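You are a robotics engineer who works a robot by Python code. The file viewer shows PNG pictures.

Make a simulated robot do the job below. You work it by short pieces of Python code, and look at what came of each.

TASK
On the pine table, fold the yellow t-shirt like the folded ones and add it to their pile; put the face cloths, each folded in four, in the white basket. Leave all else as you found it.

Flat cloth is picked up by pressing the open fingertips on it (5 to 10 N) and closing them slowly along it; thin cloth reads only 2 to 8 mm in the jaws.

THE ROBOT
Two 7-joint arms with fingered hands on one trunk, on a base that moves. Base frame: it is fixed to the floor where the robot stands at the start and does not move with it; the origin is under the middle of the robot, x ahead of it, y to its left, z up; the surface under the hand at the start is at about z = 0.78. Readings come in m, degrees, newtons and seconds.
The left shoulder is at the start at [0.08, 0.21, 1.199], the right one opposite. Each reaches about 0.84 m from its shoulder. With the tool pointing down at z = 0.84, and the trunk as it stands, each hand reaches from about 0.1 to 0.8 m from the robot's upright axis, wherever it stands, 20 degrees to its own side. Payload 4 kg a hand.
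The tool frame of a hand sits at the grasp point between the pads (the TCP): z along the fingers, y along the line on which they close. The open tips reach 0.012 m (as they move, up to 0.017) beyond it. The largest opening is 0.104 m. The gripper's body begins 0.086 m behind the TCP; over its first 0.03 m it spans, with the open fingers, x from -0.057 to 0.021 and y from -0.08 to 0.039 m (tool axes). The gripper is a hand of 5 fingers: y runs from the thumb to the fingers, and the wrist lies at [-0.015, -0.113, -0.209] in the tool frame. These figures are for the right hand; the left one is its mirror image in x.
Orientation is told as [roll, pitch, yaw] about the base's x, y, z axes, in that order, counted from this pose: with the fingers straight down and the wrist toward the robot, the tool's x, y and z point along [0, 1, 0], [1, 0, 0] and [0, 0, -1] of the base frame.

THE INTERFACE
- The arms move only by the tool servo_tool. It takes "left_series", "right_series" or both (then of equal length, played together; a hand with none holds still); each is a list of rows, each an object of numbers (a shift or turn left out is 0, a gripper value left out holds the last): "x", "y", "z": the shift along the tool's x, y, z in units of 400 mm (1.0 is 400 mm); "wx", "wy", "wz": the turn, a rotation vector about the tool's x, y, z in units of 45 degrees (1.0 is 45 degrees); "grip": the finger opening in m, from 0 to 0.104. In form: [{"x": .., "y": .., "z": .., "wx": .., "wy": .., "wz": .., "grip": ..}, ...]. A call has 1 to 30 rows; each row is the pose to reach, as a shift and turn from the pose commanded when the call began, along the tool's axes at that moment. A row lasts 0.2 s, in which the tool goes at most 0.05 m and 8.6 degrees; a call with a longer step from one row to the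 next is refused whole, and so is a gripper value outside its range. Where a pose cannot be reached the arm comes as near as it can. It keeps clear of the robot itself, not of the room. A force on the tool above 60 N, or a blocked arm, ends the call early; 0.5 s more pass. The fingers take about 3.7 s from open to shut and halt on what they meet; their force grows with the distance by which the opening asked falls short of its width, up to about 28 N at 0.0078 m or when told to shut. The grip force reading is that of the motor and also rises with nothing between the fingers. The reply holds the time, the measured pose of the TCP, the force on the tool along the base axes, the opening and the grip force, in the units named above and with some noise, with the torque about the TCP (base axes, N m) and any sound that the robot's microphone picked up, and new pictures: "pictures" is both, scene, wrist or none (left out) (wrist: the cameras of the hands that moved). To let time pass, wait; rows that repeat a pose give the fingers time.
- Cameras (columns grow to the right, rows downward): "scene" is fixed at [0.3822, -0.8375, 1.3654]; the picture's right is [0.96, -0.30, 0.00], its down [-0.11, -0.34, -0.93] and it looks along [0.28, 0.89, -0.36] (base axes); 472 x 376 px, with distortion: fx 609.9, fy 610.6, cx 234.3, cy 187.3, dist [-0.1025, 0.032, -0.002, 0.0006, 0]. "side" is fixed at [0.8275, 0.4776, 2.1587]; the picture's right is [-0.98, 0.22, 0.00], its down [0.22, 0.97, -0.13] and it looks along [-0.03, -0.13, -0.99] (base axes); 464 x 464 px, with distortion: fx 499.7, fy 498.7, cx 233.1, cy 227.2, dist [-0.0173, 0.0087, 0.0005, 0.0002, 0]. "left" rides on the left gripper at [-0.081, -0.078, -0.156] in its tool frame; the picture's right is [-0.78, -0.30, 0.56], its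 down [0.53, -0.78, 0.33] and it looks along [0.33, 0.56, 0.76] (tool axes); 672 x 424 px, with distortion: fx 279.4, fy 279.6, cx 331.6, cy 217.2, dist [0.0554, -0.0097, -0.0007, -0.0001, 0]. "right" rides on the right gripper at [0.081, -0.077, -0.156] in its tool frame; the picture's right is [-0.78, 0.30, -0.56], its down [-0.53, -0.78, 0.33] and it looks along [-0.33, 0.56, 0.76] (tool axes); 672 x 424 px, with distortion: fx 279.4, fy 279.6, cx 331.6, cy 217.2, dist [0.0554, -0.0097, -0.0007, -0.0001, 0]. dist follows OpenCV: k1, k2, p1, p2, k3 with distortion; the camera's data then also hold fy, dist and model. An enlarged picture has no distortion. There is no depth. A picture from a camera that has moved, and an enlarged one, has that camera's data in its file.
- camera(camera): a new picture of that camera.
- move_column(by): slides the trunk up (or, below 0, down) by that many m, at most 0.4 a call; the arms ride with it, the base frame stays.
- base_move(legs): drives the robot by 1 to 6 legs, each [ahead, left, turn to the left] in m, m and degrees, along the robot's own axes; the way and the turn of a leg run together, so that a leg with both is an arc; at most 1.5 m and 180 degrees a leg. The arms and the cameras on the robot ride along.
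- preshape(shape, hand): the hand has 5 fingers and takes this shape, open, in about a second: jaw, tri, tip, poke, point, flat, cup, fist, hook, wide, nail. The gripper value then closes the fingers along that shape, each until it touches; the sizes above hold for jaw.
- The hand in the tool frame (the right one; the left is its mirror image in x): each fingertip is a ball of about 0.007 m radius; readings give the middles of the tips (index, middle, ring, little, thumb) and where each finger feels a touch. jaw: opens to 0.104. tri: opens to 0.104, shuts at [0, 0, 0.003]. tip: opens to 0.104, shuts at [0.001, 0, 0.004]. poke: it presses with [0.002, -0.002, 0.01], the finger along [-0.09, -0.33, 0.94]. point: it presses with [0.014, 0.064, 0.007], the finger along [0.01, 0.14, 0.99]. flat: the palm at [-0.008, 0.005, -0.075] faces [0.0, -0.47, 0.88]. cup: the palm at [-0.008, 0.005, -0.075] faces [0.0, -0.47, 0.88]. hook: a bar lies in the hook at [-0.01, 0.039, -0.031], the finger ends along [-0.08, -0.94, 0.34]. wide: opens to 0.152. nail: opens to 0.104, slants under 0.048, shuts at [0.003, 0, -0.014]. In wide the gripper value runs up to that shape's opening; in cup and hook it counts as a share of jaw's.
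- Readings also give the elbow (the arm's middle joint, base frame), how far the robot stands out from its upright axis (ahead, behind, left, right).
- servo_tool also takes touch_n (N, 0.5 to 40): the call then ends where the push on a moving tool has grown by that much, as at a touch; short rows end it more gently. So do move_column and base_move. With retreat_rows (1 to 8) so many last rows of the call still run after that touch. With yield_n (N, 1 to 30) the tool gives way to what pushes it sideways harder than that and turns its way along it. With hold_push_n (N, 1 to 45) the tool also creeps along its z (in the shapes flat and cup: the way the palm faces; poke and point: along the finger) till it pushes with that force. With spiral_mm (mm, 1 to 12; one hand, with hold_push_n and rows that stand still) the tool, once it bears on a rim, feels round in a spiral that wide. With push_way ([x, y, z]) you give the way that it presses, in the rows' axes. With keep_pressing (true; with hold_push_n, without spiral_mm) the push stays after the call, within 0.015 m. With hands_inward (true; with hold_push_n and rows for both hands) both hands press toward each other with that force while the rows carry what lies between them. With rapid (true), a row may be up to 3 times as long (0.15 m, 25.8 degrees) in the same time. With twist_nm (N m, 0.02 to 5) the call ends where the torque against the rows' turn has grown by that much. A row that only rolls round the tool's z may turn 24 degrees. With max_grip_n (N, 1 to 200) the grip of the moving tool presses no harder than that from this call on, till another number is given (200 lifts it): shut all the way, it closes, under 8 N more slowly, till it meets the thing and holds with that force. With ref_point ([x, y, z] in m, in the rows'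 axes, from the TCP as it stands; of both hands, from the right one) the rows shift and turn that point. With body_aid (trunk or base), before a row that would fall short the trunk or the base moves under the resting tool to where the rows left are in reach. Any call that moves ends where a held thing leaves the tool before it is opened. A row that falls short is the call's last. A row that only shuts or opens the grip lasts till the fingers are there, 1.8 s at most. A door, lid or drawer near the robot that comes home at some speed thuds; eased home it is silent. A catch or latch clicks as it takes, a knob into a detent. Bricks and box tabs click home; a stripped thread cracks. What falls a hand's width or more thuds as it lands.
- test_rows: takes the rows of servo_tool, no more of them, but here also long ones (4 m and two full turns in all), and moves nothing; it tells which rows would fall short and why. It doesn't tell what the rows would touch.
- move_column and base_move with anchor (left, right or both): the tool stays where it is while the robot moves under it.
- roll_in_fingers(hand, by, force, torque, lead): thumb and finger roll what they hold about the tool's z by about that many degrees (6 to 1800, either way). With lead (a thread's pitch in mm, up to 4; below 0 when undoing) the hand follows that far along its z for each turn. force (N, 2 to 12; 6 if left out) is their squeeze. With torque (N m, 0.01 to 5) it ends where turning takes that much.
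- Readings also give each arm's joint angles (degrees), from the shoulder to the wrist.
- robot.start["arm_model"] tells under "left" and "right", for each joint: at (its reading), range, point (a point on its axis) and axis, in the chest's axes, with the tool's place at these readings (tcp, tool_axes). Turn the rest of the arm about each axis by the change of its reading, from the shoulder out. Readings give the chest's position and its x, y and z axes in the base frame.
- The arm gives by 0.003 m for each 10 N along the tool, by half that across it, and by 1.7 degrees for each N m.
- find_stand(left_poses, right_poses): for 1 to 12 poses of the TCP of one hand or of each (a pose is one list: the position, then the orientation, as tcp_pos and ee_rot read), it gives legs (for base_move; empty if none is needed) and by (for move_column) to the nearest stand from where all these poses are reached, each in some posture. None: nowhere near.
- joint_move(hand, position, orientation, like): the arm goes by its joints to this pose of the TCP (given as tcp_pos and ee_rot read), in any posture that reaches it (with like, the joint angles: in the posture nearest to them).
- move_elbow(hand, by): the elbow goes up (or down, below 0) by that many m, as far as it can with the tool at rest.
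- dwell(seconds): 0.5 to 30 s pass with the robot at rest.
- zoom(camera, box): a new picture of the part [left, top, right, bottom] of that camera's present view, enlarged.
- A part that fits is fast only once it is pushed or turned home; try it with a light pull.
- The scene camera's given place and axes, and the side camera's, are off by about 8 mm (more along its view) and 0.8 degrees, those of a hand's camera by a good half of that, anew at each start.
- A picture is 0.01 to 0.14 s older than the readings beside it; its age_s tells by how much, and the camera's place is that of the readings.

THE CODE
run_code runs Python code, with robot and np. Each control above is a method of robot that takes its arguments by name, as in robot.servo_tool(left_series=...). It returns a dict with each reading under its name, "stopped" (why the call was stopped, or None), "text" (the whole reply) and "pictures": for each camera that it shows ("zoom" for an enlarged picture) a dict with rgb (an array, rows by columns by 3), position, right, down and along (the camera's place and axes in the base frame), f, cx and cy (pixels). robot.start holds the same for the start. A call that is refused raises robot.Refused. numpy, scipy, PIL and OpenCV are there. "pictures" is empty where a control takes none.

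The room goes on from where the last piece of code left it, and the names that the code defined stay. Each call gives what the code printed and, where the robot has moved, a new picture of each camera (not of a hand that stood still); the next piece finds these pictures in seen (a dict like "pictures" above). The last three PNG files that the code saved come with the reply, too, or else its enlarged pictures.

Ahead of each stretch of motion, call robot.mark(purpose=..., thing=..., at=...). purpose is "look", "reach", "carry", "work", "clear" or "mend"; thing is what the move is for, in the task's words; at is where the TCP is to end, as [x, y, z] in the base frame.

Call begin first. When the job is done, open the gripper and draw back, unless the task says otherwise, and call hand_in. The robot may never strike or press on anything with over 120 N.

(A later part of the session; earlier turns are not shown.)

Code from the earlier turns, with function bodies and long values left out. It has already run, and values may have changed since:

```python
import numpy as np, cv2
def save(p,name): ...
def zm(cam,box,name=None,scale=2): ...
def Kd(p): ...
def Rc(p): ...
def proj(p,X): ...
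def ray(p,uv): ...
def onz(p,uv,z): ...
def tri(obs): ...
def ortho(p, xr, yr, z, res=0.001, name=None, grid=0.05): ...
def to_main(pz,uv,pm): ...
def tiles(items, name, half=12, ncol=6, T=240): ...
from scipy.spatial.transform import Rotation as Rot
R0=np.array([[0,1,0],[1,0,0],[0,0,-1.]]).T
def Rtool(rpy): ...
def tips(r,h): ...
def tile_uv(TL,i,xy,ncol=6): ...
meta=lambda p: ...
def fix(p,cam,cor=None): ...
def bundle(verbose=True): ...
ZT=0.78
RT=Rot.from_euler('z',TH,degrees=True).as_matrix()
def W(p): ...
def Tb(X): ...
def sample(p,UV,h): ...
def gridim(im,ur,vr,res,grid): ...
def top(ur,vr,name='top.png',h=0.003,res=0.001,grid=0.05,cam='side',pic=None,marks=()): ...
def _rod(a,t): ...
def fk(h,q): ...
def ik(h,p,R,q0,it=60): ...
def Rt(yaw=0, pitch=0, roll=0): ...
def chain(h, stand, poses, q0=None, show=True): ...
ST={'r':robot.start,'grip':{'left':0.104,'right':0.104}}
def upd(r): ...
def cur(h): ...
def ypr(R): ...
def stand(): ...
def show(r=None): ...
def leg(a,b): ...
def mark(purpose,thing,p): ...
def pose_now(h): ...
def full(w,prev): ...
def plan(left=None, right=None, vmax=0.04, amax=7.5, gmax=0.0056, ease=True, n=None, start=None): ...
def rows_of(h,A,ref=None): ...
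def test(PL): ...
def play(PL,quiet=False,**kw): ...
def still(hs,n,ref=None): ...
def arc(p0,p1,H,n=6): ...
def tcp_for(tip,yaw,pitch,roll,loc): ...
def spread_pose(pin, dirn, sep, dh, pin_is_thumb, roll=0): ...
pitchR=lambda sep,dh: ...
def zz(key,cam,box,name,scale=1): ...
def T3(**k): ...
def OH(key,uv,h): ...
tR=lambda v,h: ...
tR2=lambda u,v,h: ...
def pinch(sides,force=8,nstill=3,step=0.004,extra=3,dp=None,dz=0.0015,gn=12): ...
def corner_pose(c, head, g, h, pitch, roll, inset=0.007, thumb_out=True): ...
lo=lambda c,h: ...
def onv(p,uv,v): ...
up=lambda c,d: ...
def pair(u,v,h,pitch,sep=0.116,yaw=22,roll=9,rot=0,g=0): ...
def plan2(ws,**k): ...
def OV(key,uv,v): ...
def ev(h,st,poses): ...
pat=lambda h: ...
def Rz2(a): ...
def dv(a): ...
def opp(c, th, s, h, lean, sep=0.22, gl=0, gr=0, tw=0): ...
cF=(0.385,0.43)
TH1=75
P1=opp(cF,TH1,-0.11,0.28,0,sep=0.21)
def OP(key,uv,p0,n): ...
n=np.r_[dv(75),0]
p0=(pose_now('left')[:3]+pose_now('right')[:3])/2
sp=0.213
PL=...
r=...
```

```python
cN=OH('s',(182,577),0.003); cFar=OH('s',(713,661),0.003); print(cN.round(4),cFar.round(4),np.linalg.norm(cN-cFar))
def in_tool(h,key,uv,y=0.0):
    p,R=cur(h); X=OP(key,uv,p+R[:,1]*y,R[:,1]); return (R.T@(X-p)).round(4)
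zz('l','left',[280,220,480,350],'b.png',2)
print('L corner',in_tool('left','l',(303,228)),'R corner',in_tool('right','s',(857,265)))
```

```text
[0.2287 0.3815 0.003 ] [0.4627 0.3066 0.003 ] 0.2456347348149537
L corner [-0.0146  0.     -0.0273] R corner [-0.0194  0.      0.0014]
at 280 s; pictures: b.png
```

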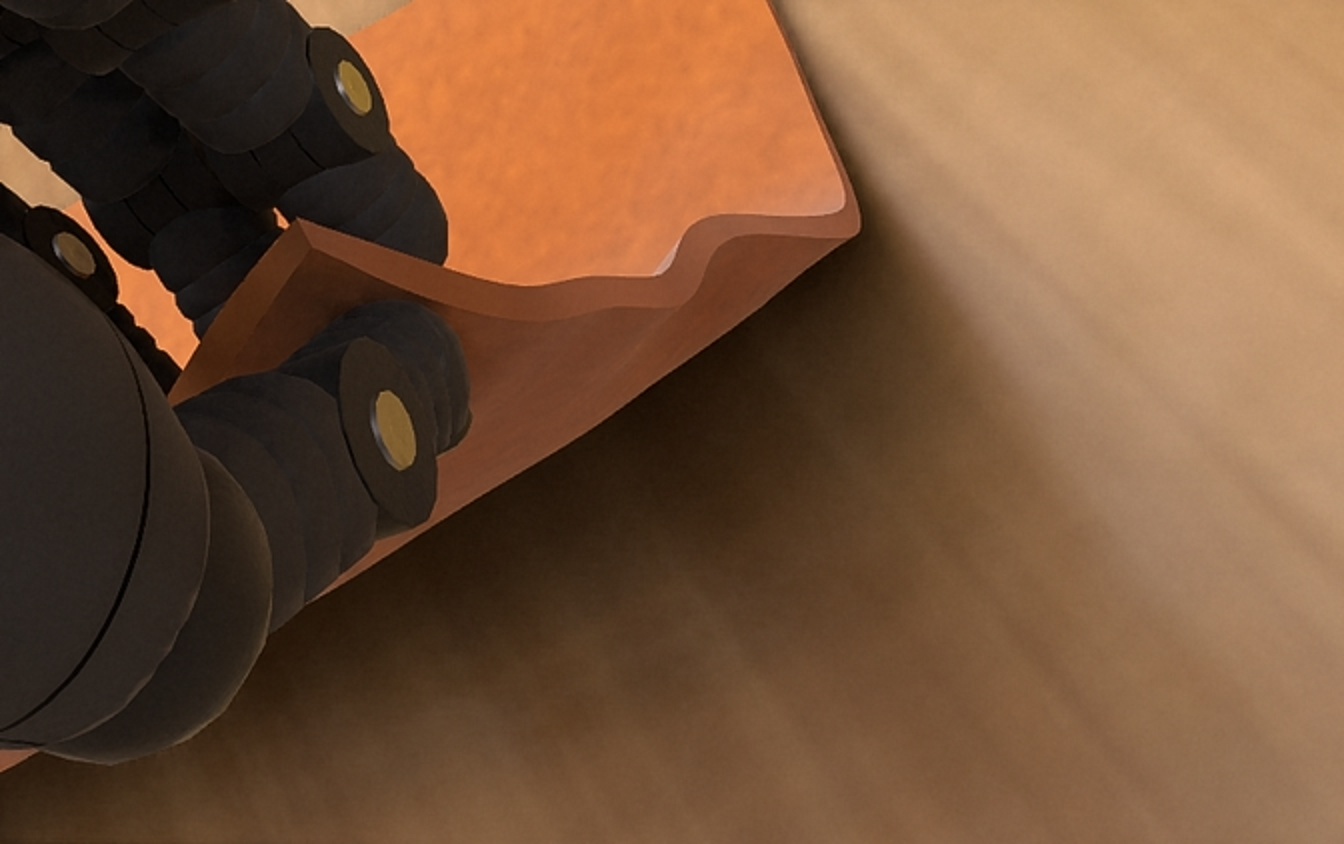

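```python
cN=np.array([0.2283,0.379]); cFar=np.array([0.4625,0.304]); e=(cFar-cN)/np.linalg.norm(cFar-cN); F=np.array([-e[1],e[0]]); thF=np.degrees(np.arctan2(F[1],F[0]))
Lf=cN+0.011*e+0.023*F; Rf=cFar-0.020*e+0.006*F
def wp(ds,h,lean,g=0): return ((*(Lf+ds*F),h,thF-180,-lean,0,g),(*(Rf+ds*F),h+0.002,thF,lean,0,g))
PL=plan2([wp(0.11,0.118,4),wp(0.06,0.095,14),wp(0.022,0.062,22),wp(0.003,0.034,27),wp(0,0.021,28)],vmax=0.025)
r=test(PL)
if 'every row' in r['text']:
    r=play(PL)
    zz('s','scene',[200,120,350,210],'a.png',2)
    top((0.18,0.56),(0.24,0.62),'b.png',h=0.006,res=0.0005,grid=0.02)
```

```text
rows 11 | every row is in reach
left fingertips at the last pose, as now bent (base frame): [[0.795, 0.597, 0.792], [0.807, 0.587, 0.794], [0.822, 0.576, 0.798], [0.828, 0.561, 0.807], [0.805, 0.604, 0.802]]
right fingertips at the last pose, as now bent (base frame): [[0.961, 0.458, 0.806], [0.972, 0.446, 0.805], [0.982, 0.433, 0.805], [0.991, 0.419, 0.817], [0.953, 0.445, 0.799]]
stopped: None | t 282.9
left uvh [0.2449 0.3974 0.0208] ypr [-107.7  -27.6    0.2] F [ 2.   1.6 -0.3] gap 0.009 gf 11.6 q [17.8, 33.0, -94.1, 91.3, 38.1, -81.0, -35.2] elb [0.18 0.69 0.25]
right uvh [0.4453 0.3153 0.024 ] ypr [72.4 27.6 -0.1] F [-0.1  3.7  0.7] gap 0.0058 gf 12.4 q [62.1, 28.5, -80.6, 64.4, 100.6, -57.3, -96.1] elb [0.11 0.06 0.23]
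  > left joints allow a turn about the tool's z of: [150.0, -220.0]
  > right joints allow a turn about the tool's z of: [50.0, -110.0]
stand [-0.032  0.398  3.4    1.279]
at 283 s; pictures: scene, right, left, side, a.png, b.png
```

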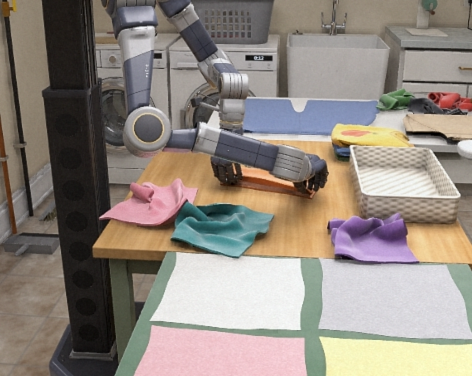

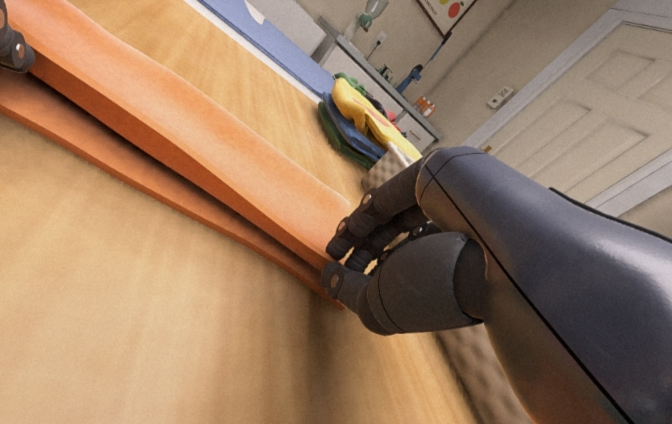

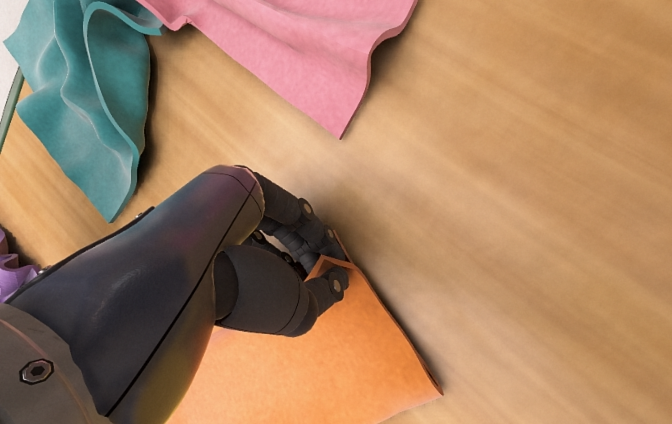

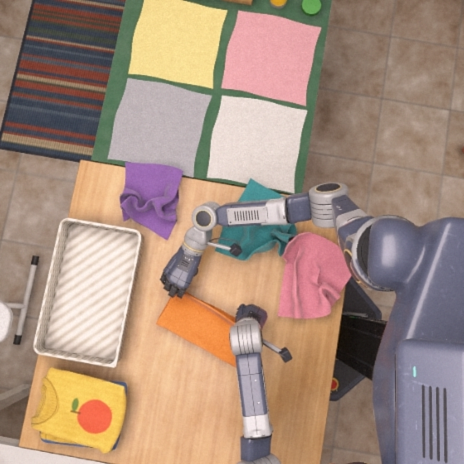

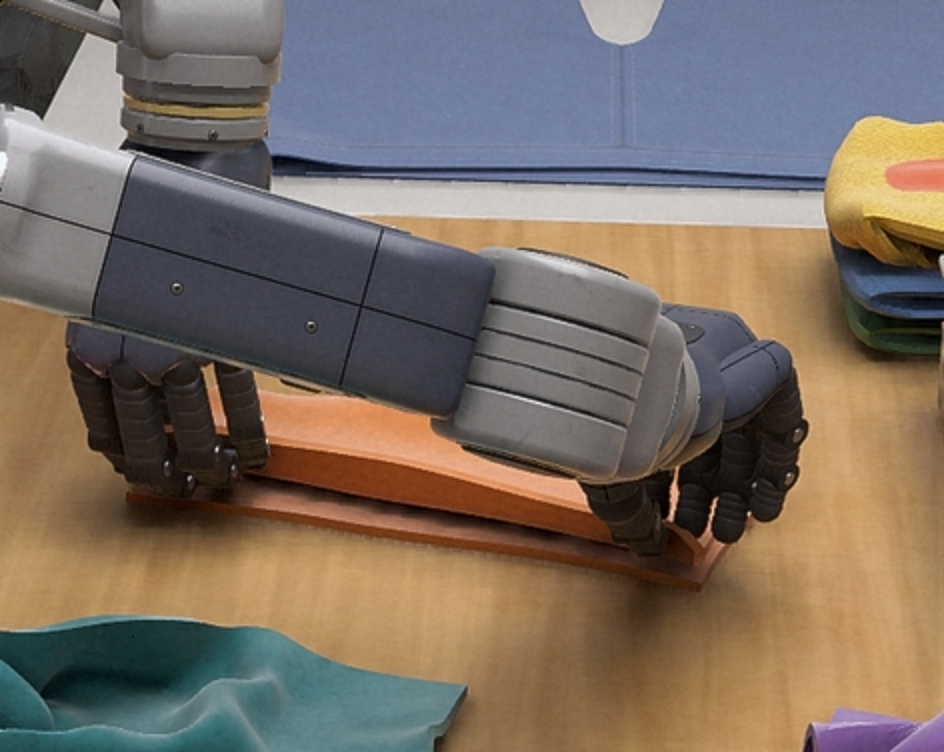

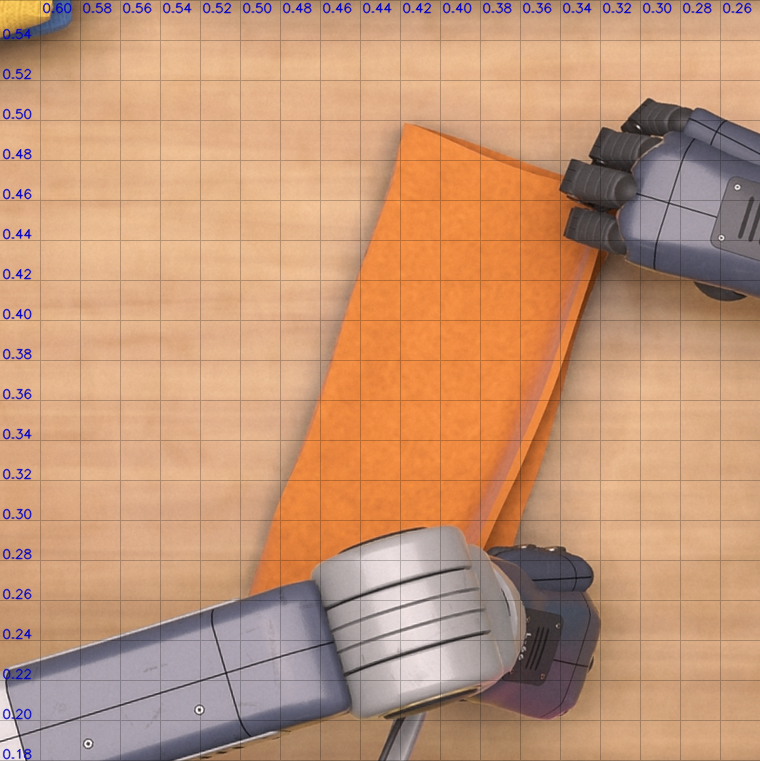

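```python
mark('clear','orange face cloth',(0.30,0.45,0.11))
a=wp(-0.008,0.026,28,0.016); b=wp(-0.03,0.04,26,0.028)
PL=plan(left=[a[0],b[0],(0.245,0.385,0.085,-85,-12,0,0.034),(0.29,0.46,0.12,-40,0,0,0.04)],right=[a[1],b[1],(0.43,0.26,0.09,65,18,0,0.034),(0.42,0.19,0.17,50,10,0,0.04)],vmax=0.04)
r=test(PL)
if 'every row' in r['text']:
    r=play(PL)
    zz('s','scene',[200,130,350,220],'a.png',2)
    top((0.18,0.56),(0.24,0.62),'b.png',h=0.008,res=0.0005,grid=0.02)
    top((0.18,0.56),(0.24,0.62),'c.png',h=0.008,res=0.0005,grid=0.02,cam='left')
```

```text
rows 17 | every row is in reach
left fingertips at the last pose, as now bent (base frame): [[0.869, 0.626, 0.897], [0.883, 0.635, 0.898], [0.898, 0.646, 0.901], [0.911, 0.65, 0.913], [0.865, 0.642, 0.9]]
right fingertips at the last pose, as now bent (base frame): [[0.895, 0.35, 0.947], [0.899, 0.334, 0.946], [0.904, 0.318, 0.949], [0.911, 0.304, 0.962], [0.881, 0.339, 0.947]]
stopped: None | t 286.8
left uvh [0.291  0.4596 0.1203] ypr [-39.9  -0.2   0.3] F [-0.1  1.3 -0.9] gap 0.0402 gf 0.1 q [81.9, 29.2, -124.8, 122.5, 17.9, -67.2, 10.0] elb [0.03 0.77 0.24]
right uvh [0.4205 0.189  0.1692] ypr [49.8 10.   0.2] F [3.  0.3 0.2] gap 0.04 gf 0.1 q [88.2, 44.0, -88.4, 104.5, 73.7, -63.5, -39.7] elb [ 0.06 -0.02  0.28]
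  > left joints allow a turn about the tool's z of: [230.0, -200.0]
  > right joints allow a turn about the tool's z of: [120.0, -170.0]
stand [-0.032  0.398  3.4    1.279]
at 287 s; pictures: scene, right, left, side, a.png, b.png, c.png
```

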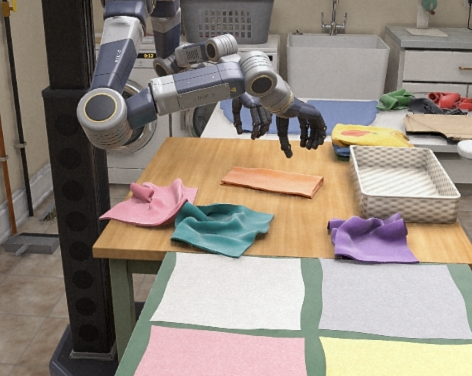

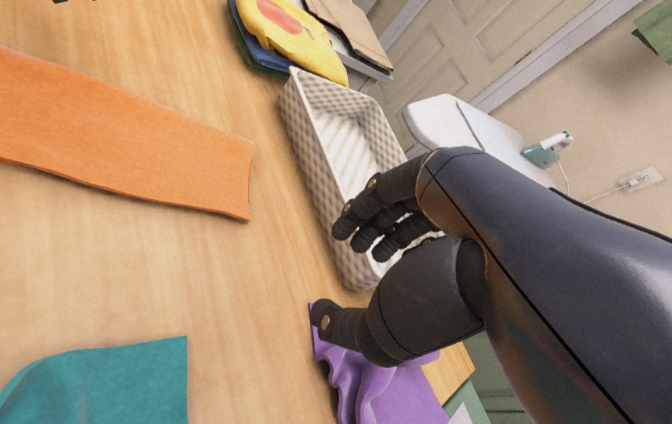

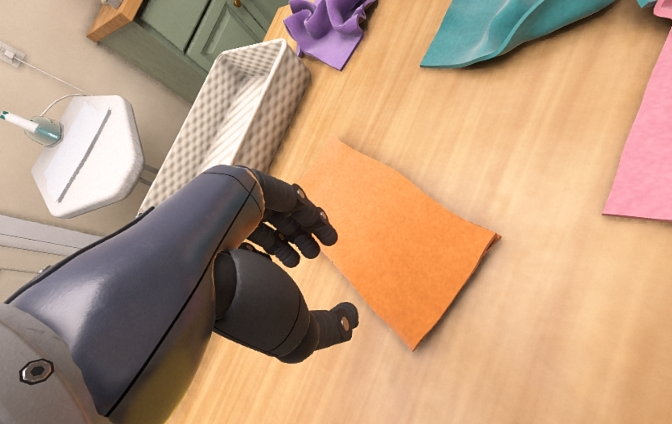

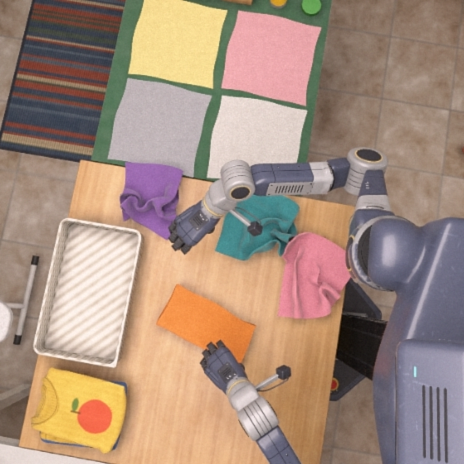

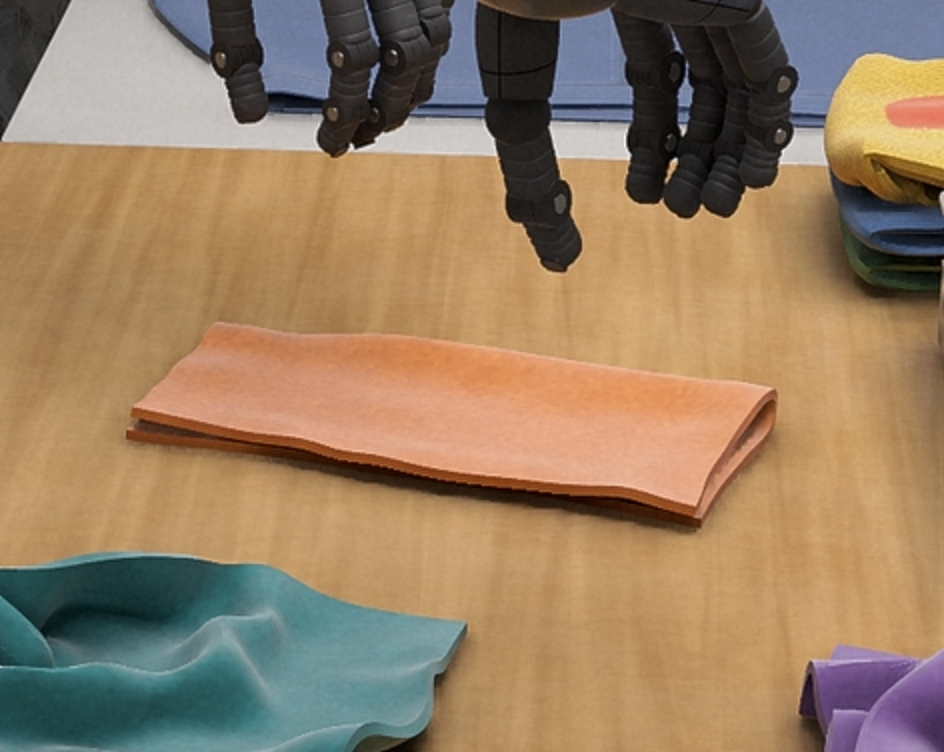

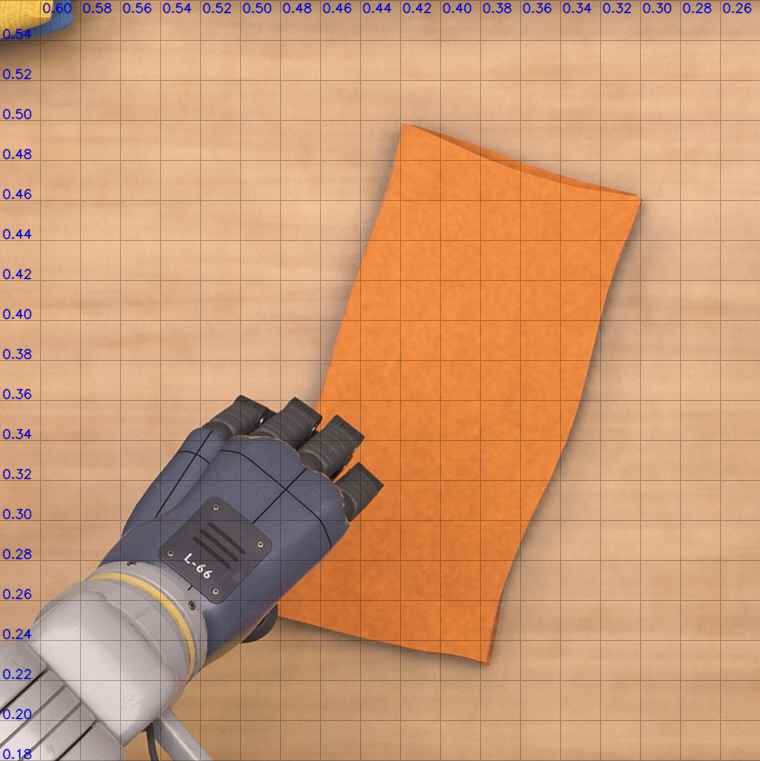

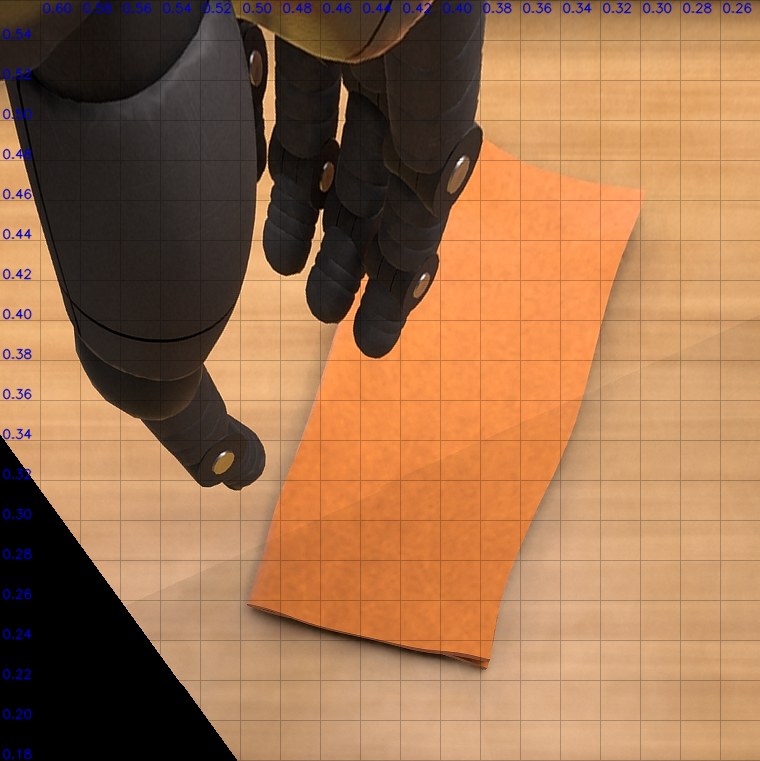

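```python
cS=np.array([0.3612,0.395]); yS=-18
mark('reach','orange face cloth',(*cS,0.02))
PL=plan(left=[(cS[0]-0.008,cS[1]+0.008,0.06,yS-3,2,0,0.058),(*cS,0.024,yS,3,0,0.058)],vmax=0.035)
r=play(PL,quiet=True)
mark('work','orange face cloth',(*cS,0.02))
r=pinch({'left':0},force=8,dp={'left':3},step=0.005)
zz('s','scene',[200,130,350,220],'a.png',2)
top((0.18,0.56),(0.24,0.62),'b.png',h=0.008,res=0.0005,grid=0.02)
zz('r','right',[0,0,330,260],'c.png',2)
```

```text
stopped: None | t 292.6
left uvh [0.3612 0.3935 0.0162] ypr [-18.3   6.1  -0. ] F [-0.   1.8  7.3] gap 0.0203 gf 12.3 q [74.0, 9.0, -123.4, 92.7, -16.9, -50.7, 37.2] elb [0.03 0.67 0.2 ]
right uvh [0.42   0.1887 0.169 ] ypr [49.9 10.1  0.3] F [ 3.4  0.1 -0.3] gap 0.04 gf 0.0 q [88.3, 43.9, -88.4, 104.3, 74.0, -63.5, -40.1] elb [ 0.06 -0.02  0.28]
  > left_mean force: [1.03, 2.03, 8.4]
  > right_mean force: [3.28, -1.22, -0.23]
  > left joints allow a turn about the tool's z of: [220.0, -130.0]
stand [-0.032  0.398  3.4    1.279]
at 293 s; pictures: scene, left, side, a.png, b.png, c.png
```

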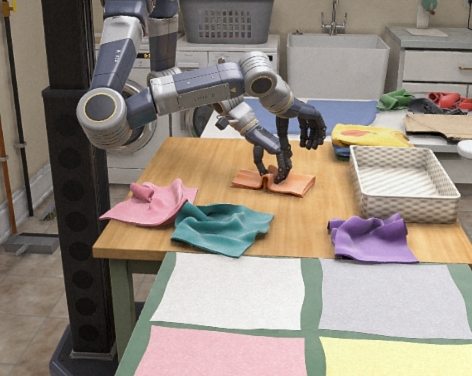

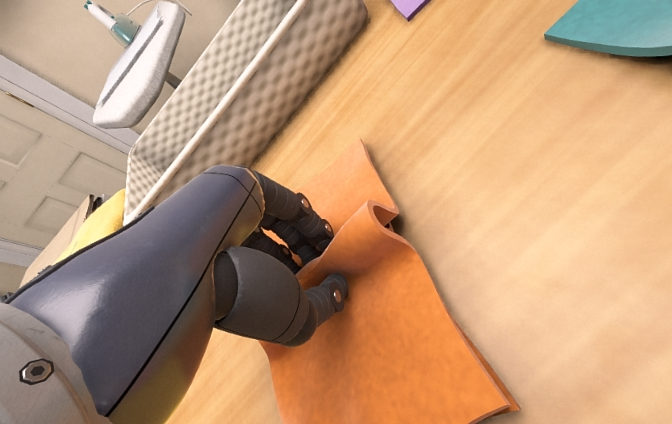

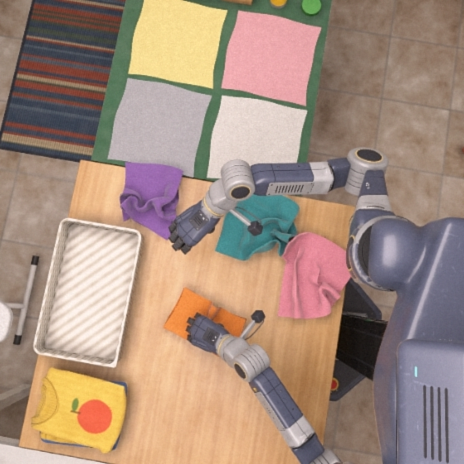

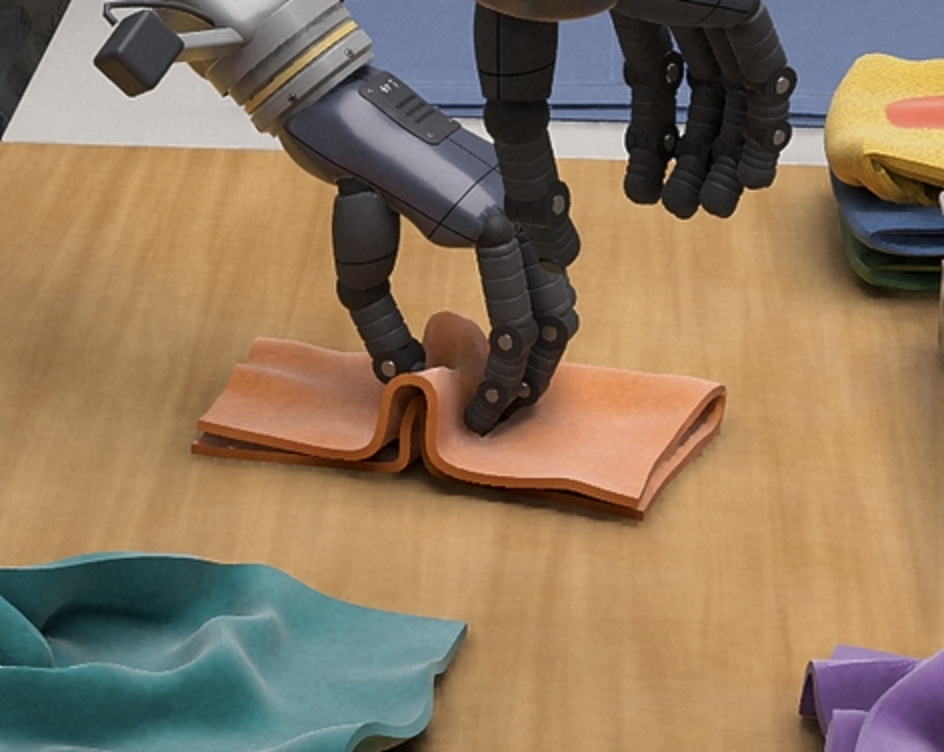

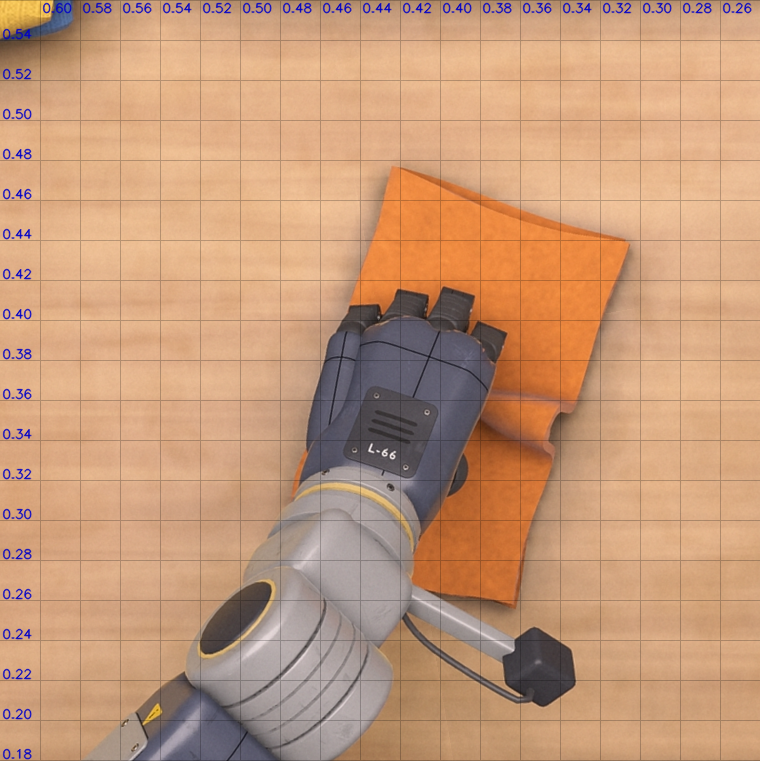

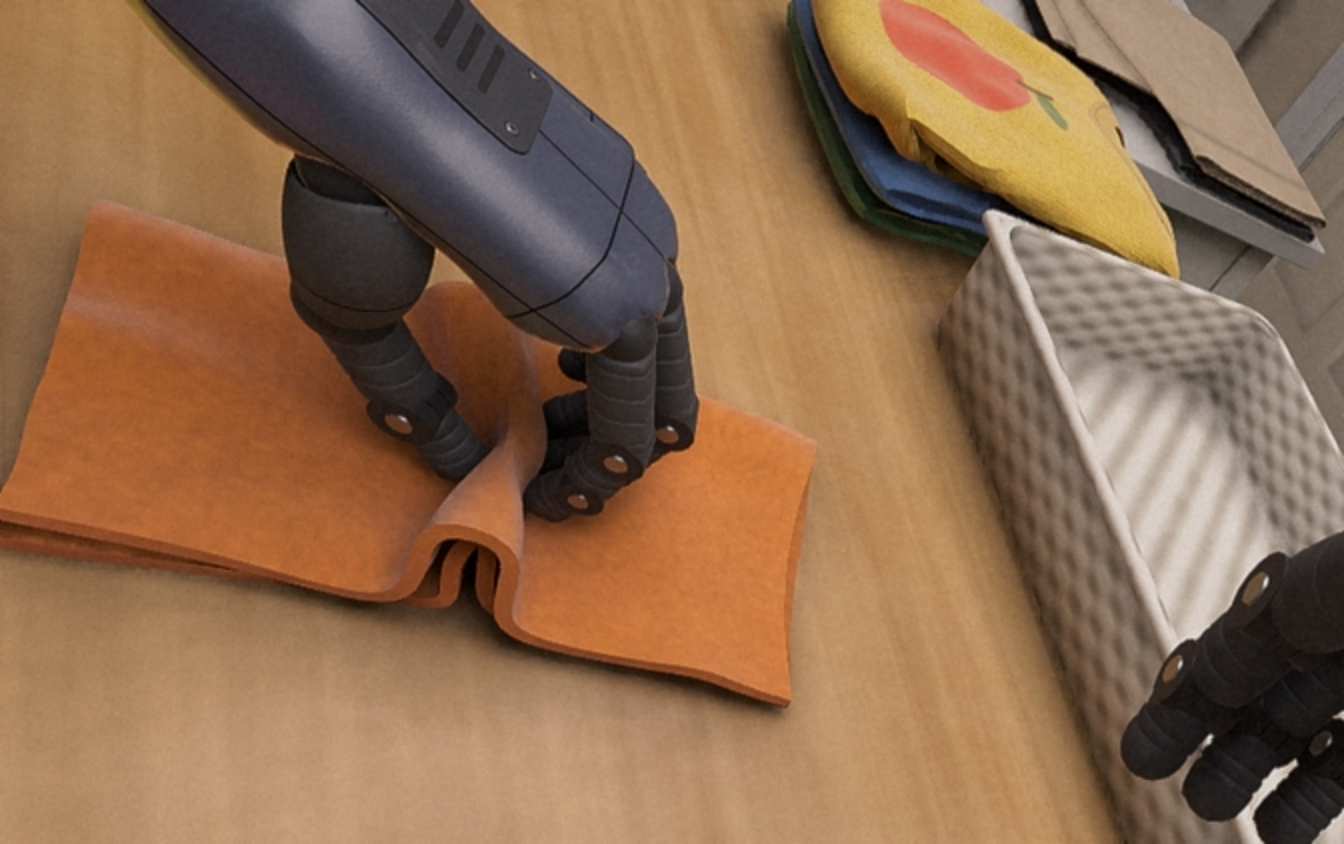

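```python
mark('carry','orange face cloth',(0.66,0.44,0.075))
PL=plan(left=[(0.365,0.395,0.07,-17,6,0),(0.40,0.405,0.145,-12,8,0),(0.48,0.42,0.185,-7,12,0)],vmax=0.03)
r=play(PL)
zz('s','scene',[250,80,390,190],'a.png',2)
zz('l','left',[200,150,560,424],'b.png',2)
zz('r','right',[80,0,400,200],'c.png',2)
```

```text
stopped: None | t 295.0
left uvh [0.4795 0.4206 0.1819] ypr [-7.1 11.8  0. ] F [ 0.6 -0.3  0.6] gap 0.0171 gf 12.5 q [97.8, -35.8, -109.1, 99.5, -28.6, -60.4, -8.9] elb [0.05 0.44 0.25]
right uvh [0.4203 0.1885 0.1689] ypr [49.9 10.1  0.3] F [ 4.4  0.4 -0.4] gap 0.04 gf 0.0 q [88.4, 43.9, -88.5, 104.5, 73.9, -63.5, -39.9] elb [ 0.06 -0.02  0.28]
  > left joints allow a turn about the tool's z of: [30.0, -90.0]
stand [-0.031  0.398  3.4    1.279]
at 296 s; pictures: scene, left, side, a.png, b.png, c.png
```

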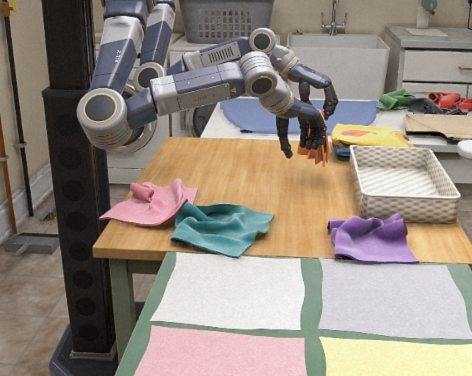

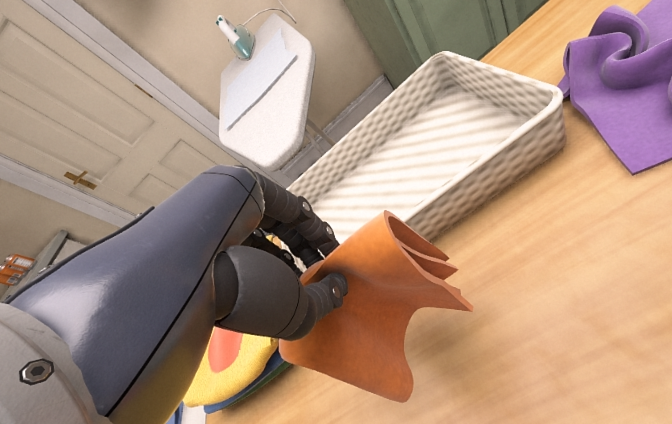

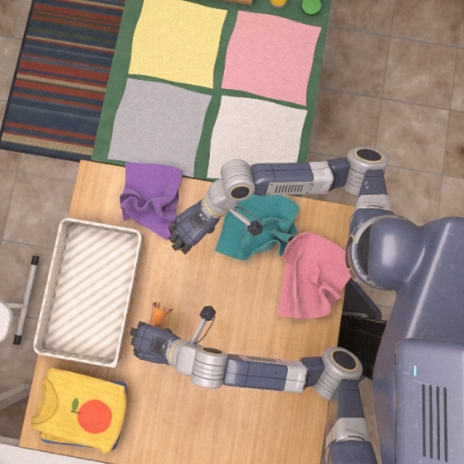

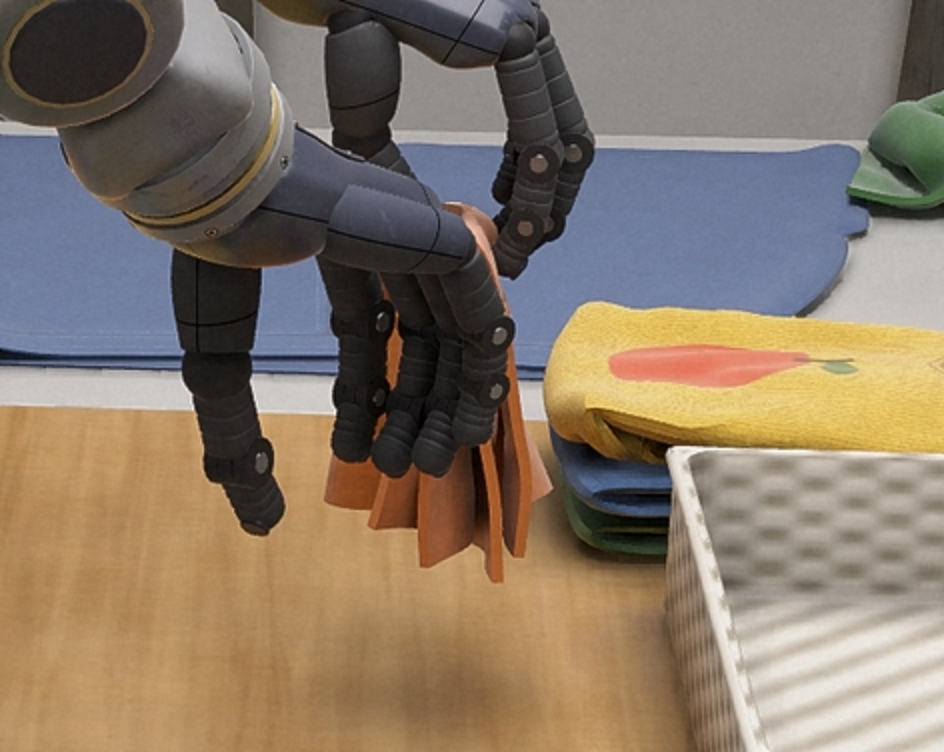

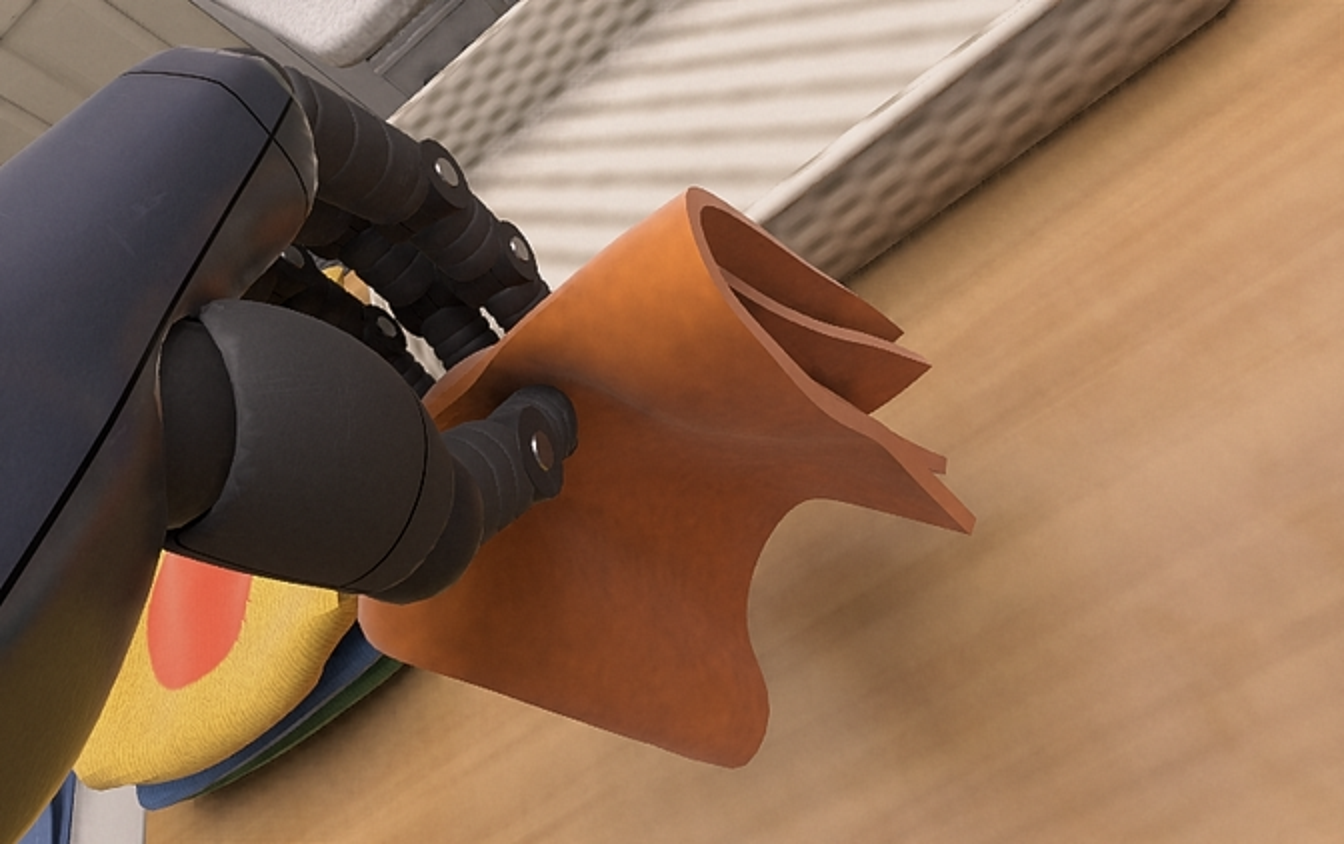

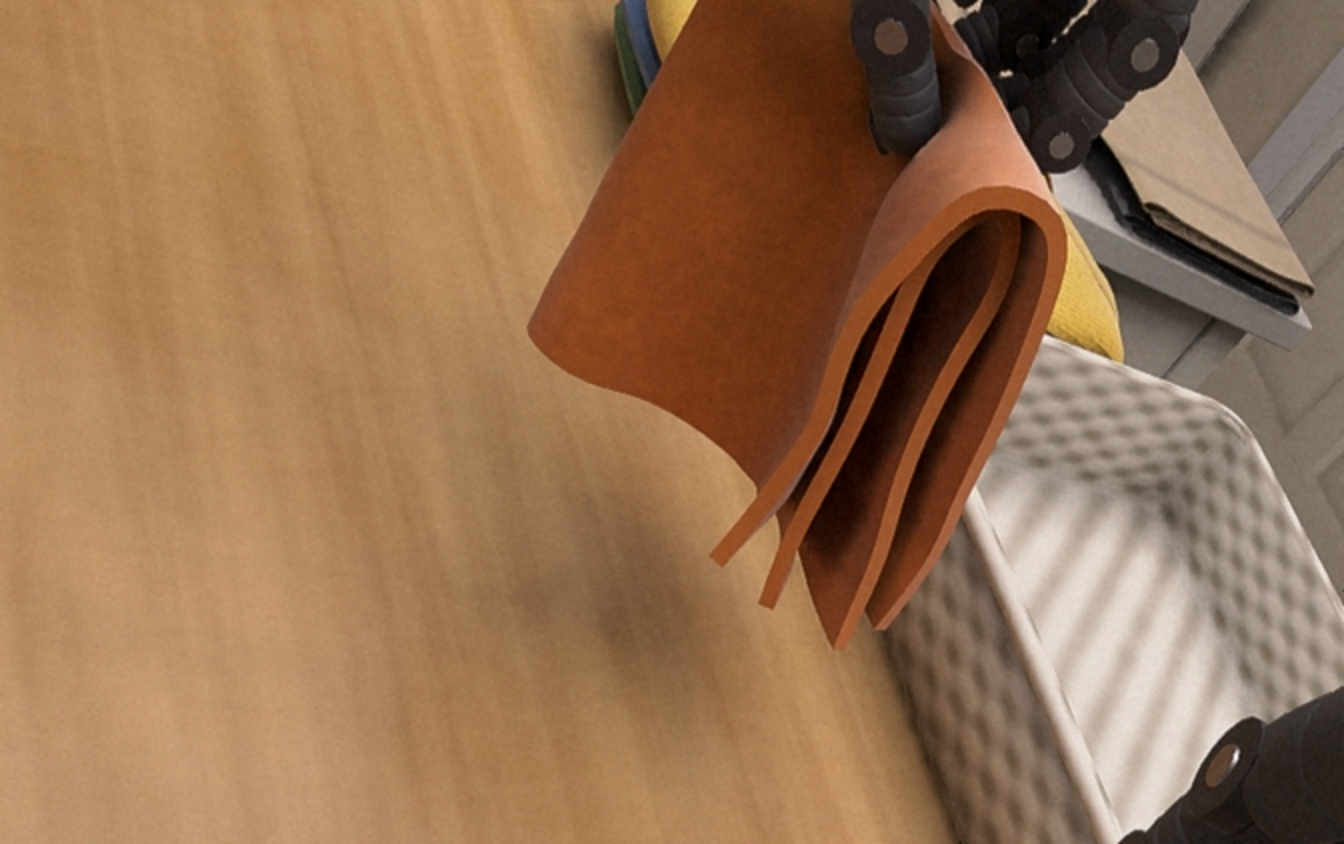

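```python
top((0.54,0.83),(0.14,0.58),'a.png',h=0.07,res=0.0005,grid=0.02)
top((0.54,0.83),(0.14,0.58),'b.png',h=0.005,res=0.0005,grid=0.02)
PL=plan(left=[(0.60,0.432,0.20,-3,32,0),(0.715,0.435,0.155,0,50,0),(0.725,0.435,0.105,0,46,0),(0.695,0.435,0.085,0,38,0),(0.662,0.435,0.056,0,26,0)],vmax=0.03)
r=test(PL)
```

```text
rows 15 | left hand would fall short: row 5, 6, 7, 8, 9, 10, 11, 12, 13, 14, 15 (row 5: joint 1 at its end (1 is at the shoulder); short by 0.015 m and 2.0 degrees; another posture of the arm reaches the last pose; with body_aid the robot looks for a place from which the rows are in reach)
left fingertips at the last pose, as now bent (base frame): [[1.215, 0.465, 0.838], [1.221, 0.48, 0.838], [1.223, 0.498, 0.839], [1.223, 0.514, 0.851], [1.198, 0.477, 0.831]]
at 297 s; pictures: scene, side, a.png, b.png
```

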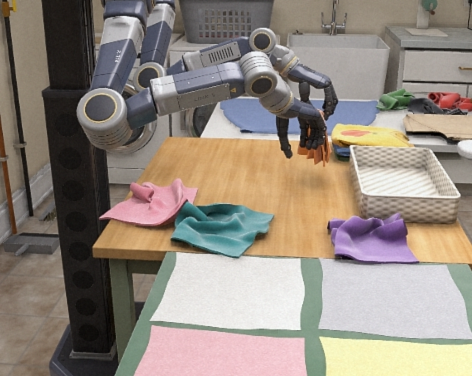

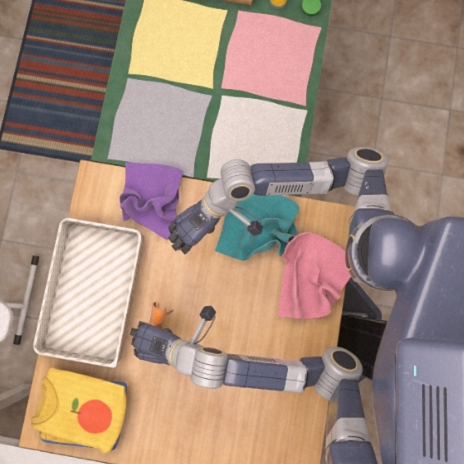

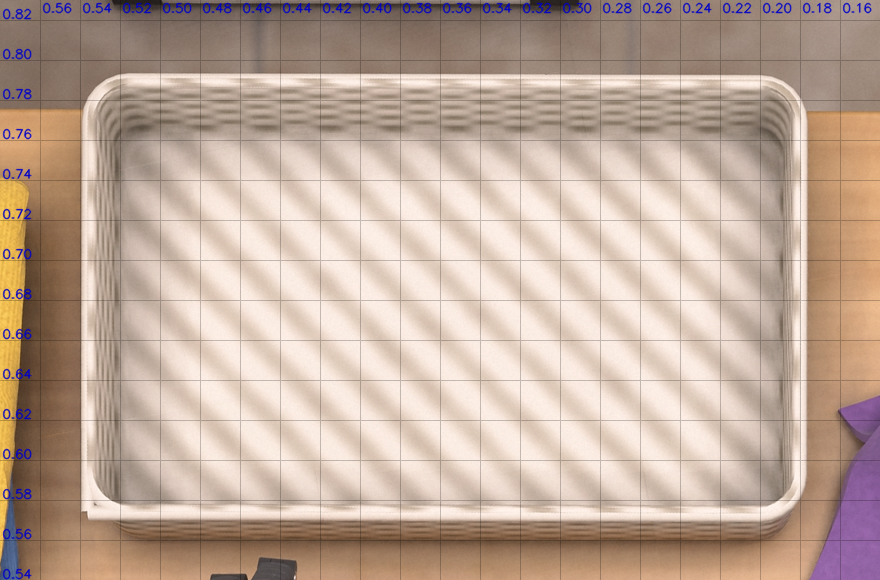

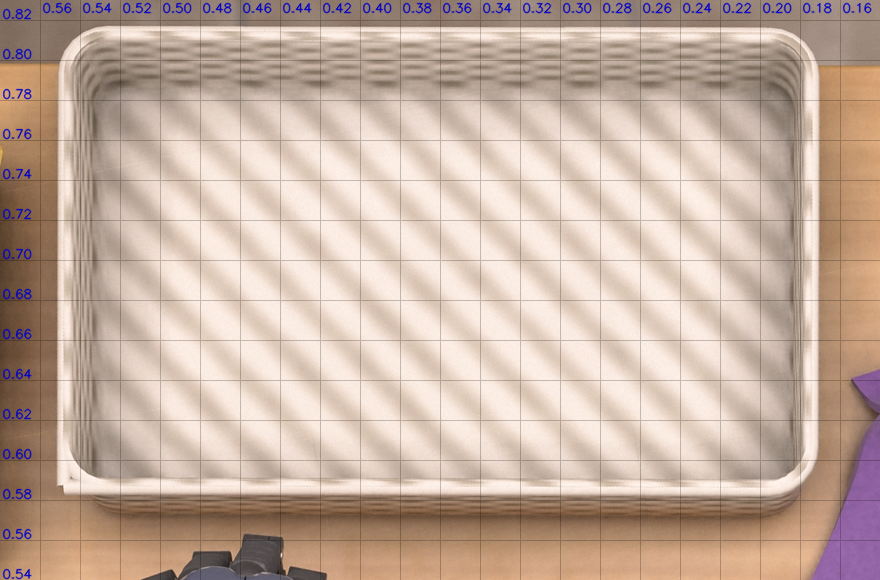

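```python
tg=(0.62,0.44,0.205,-3,36,0)
o=chain('left',stand(),[tg,(0.715,0.44,0.155,0,50,0),(0.725,0.44,0.105,0,46,0),(0.662,0.44,0.056,0,26,0)],q0=[30,40,-60,70,40,-50,-10])
def ee_of(yaw,pitch,roll):
    M=RT@Rt(yaw,pitch,roll)@R0.T
    return [float(x) for x in Rot.from_matrix(M).as_euler('xyz',degrees=True)]
print(ee_of(*pose_now('left')[3:6]),ST['r']['left_ee_rot'])
q0=np.array(ST['r']['left_joint angles']); st=stand(); Rs=Rot.from_euler('z',st[2],degrees=True).as_matrix(); oo=np.array([st[0],st[1],st[3]-ZT])
for s in np.linspace(0,1,7):
    pc,Rc,pts,_=fk('left',q0+(o[0][0]-q0)*s); print((Rs@pc+oo).round(3),ypr(Rs@Rc).round(0),(Rs@pts[3]+oo).round(2))
```

```text
left (0.62, 0.44, 0.205, -3, 36, 0) err 0.000 margin 70 [  3.  31. -42.  77. -29. -42.  51.] elb [0.17 0.64 0.23] wr [0.41 0.47 0.31]
left (0.715, 0.44, 0.155, 0, 50, 0) err 0.000 margin 33 [ -8.  44. -44.  35. -82. -32. 118.] elb [0.23 0.61 0.27] wr [0.48 0.46 0.2 ]
left (0.725, 0.44, 0.105, 0, 46, 0) err 0.000 margin 13 [-15.  51. -55.  15. -81. -33. 136.] elb [0.26 0.58 0.3 ] wr [0.5  0.46 0.17]
left (0.662, 0.44, 0.056, 0, 26, 0) err 0.000 margin 36 [-10.  40. -35.  38. -40. -29.  73.] elb [0.21 0.6  0.26] wr [0.47 0.46 0.19]
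[0.0, -11.799999999999992, -29.500000000000004] [0.0, -11.8, -29.5]
[0.478 0.424 0.184] [-7. 12.  0.] [0.05 0.44 0.25]
[0.423 0.429 0.088] [-8.  4.  3.] [0.   0.49 0.23]
[0.4   0.469 0.029] [-8.  2.  8.] [-0.01  0.55  0.21]
[0.421 0.514 0.012] [-7.  5. 13.] [0.01 0.61 0.2 ]
[0.481 0.535 0.039] [-6. 13. 15.] [0.05 0.65 0.2 ]
[0.557 0.511 0.105] [-6. 24. 11.] [0.11 0.66 0.21]
[0.62  0.44  0.205] [-3. 36. -0.] [0.17 0.64 0.23]
at 297 s; pictures: none, as the robot has not moved
```

```python
tg=(0.57,0.44,0.225,-3,30,0)
o=chain('left',stand(),[tg],q0=[30,40,-60,70,40,-50,-10])
try:
    r=upd(robot.joint_move(hand='left',position=[float(x) for x in W(tg[:3])],orientation=ee_of(*tg[3:]),like=[float(x) for x in o[0][0]]))
    show(r)
    PL=plan(left=[(0.66,0.44,0.20,-1,42,0),(0.715,0.44,0.155,0,50,0),(0.722,0.44,0.108,0,47,0),(0.695,0.44,0.085,0,38,0),(0.662,0.44,0.056,0,26,0)],vmax=0.03)
    r=test(PL)
except robot.Refused as ex: print(ex)
```

```text
left (0.57, 0.44, 0.225, -3, 30, 0) err 0.000 margin 57 [  8.  29. -48.  90. -20. -56.  44.] elb [0.16 0.65 0.23] wr [0.37 0.47 0.35]
stopped: None | t 302.5
left uvh [0.5701 0.4392 0.2248] ypr [-3.  29.9 -0. ] F [ 2.9 -1.1  0.6] gap 0.0086 gf 12.1 q [7.3, 28.4, -46.4, 91.2, -20.3, -56.3, 42.8] elb [0.16 0.65 0.23]
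right uvh [0.4202 0.1885 0.1689] ypr [49.9 10.1  0.3] F [2.5 0.5 1.2] gap 0.04 gf 0.0 q [88.5, 43.9, -88.5, 104.5, 74.0, -63.5, -40.1] elb [ 0.05 -0.02  0.28]
stand [-0.032  0.398  3.4    1.279]
rows 12 | every row is in reach
left fingertips at the last pose, as now bent (base frame): [[1.217, 0.469, 0.838], [1.223, 0.485, 0.838], [1.223, 0.503, 0.839], [1.225, 0.519, 0.851], [1.2, 0.482, 0.831]]
at 303 s; pictures: scene, left, side
```

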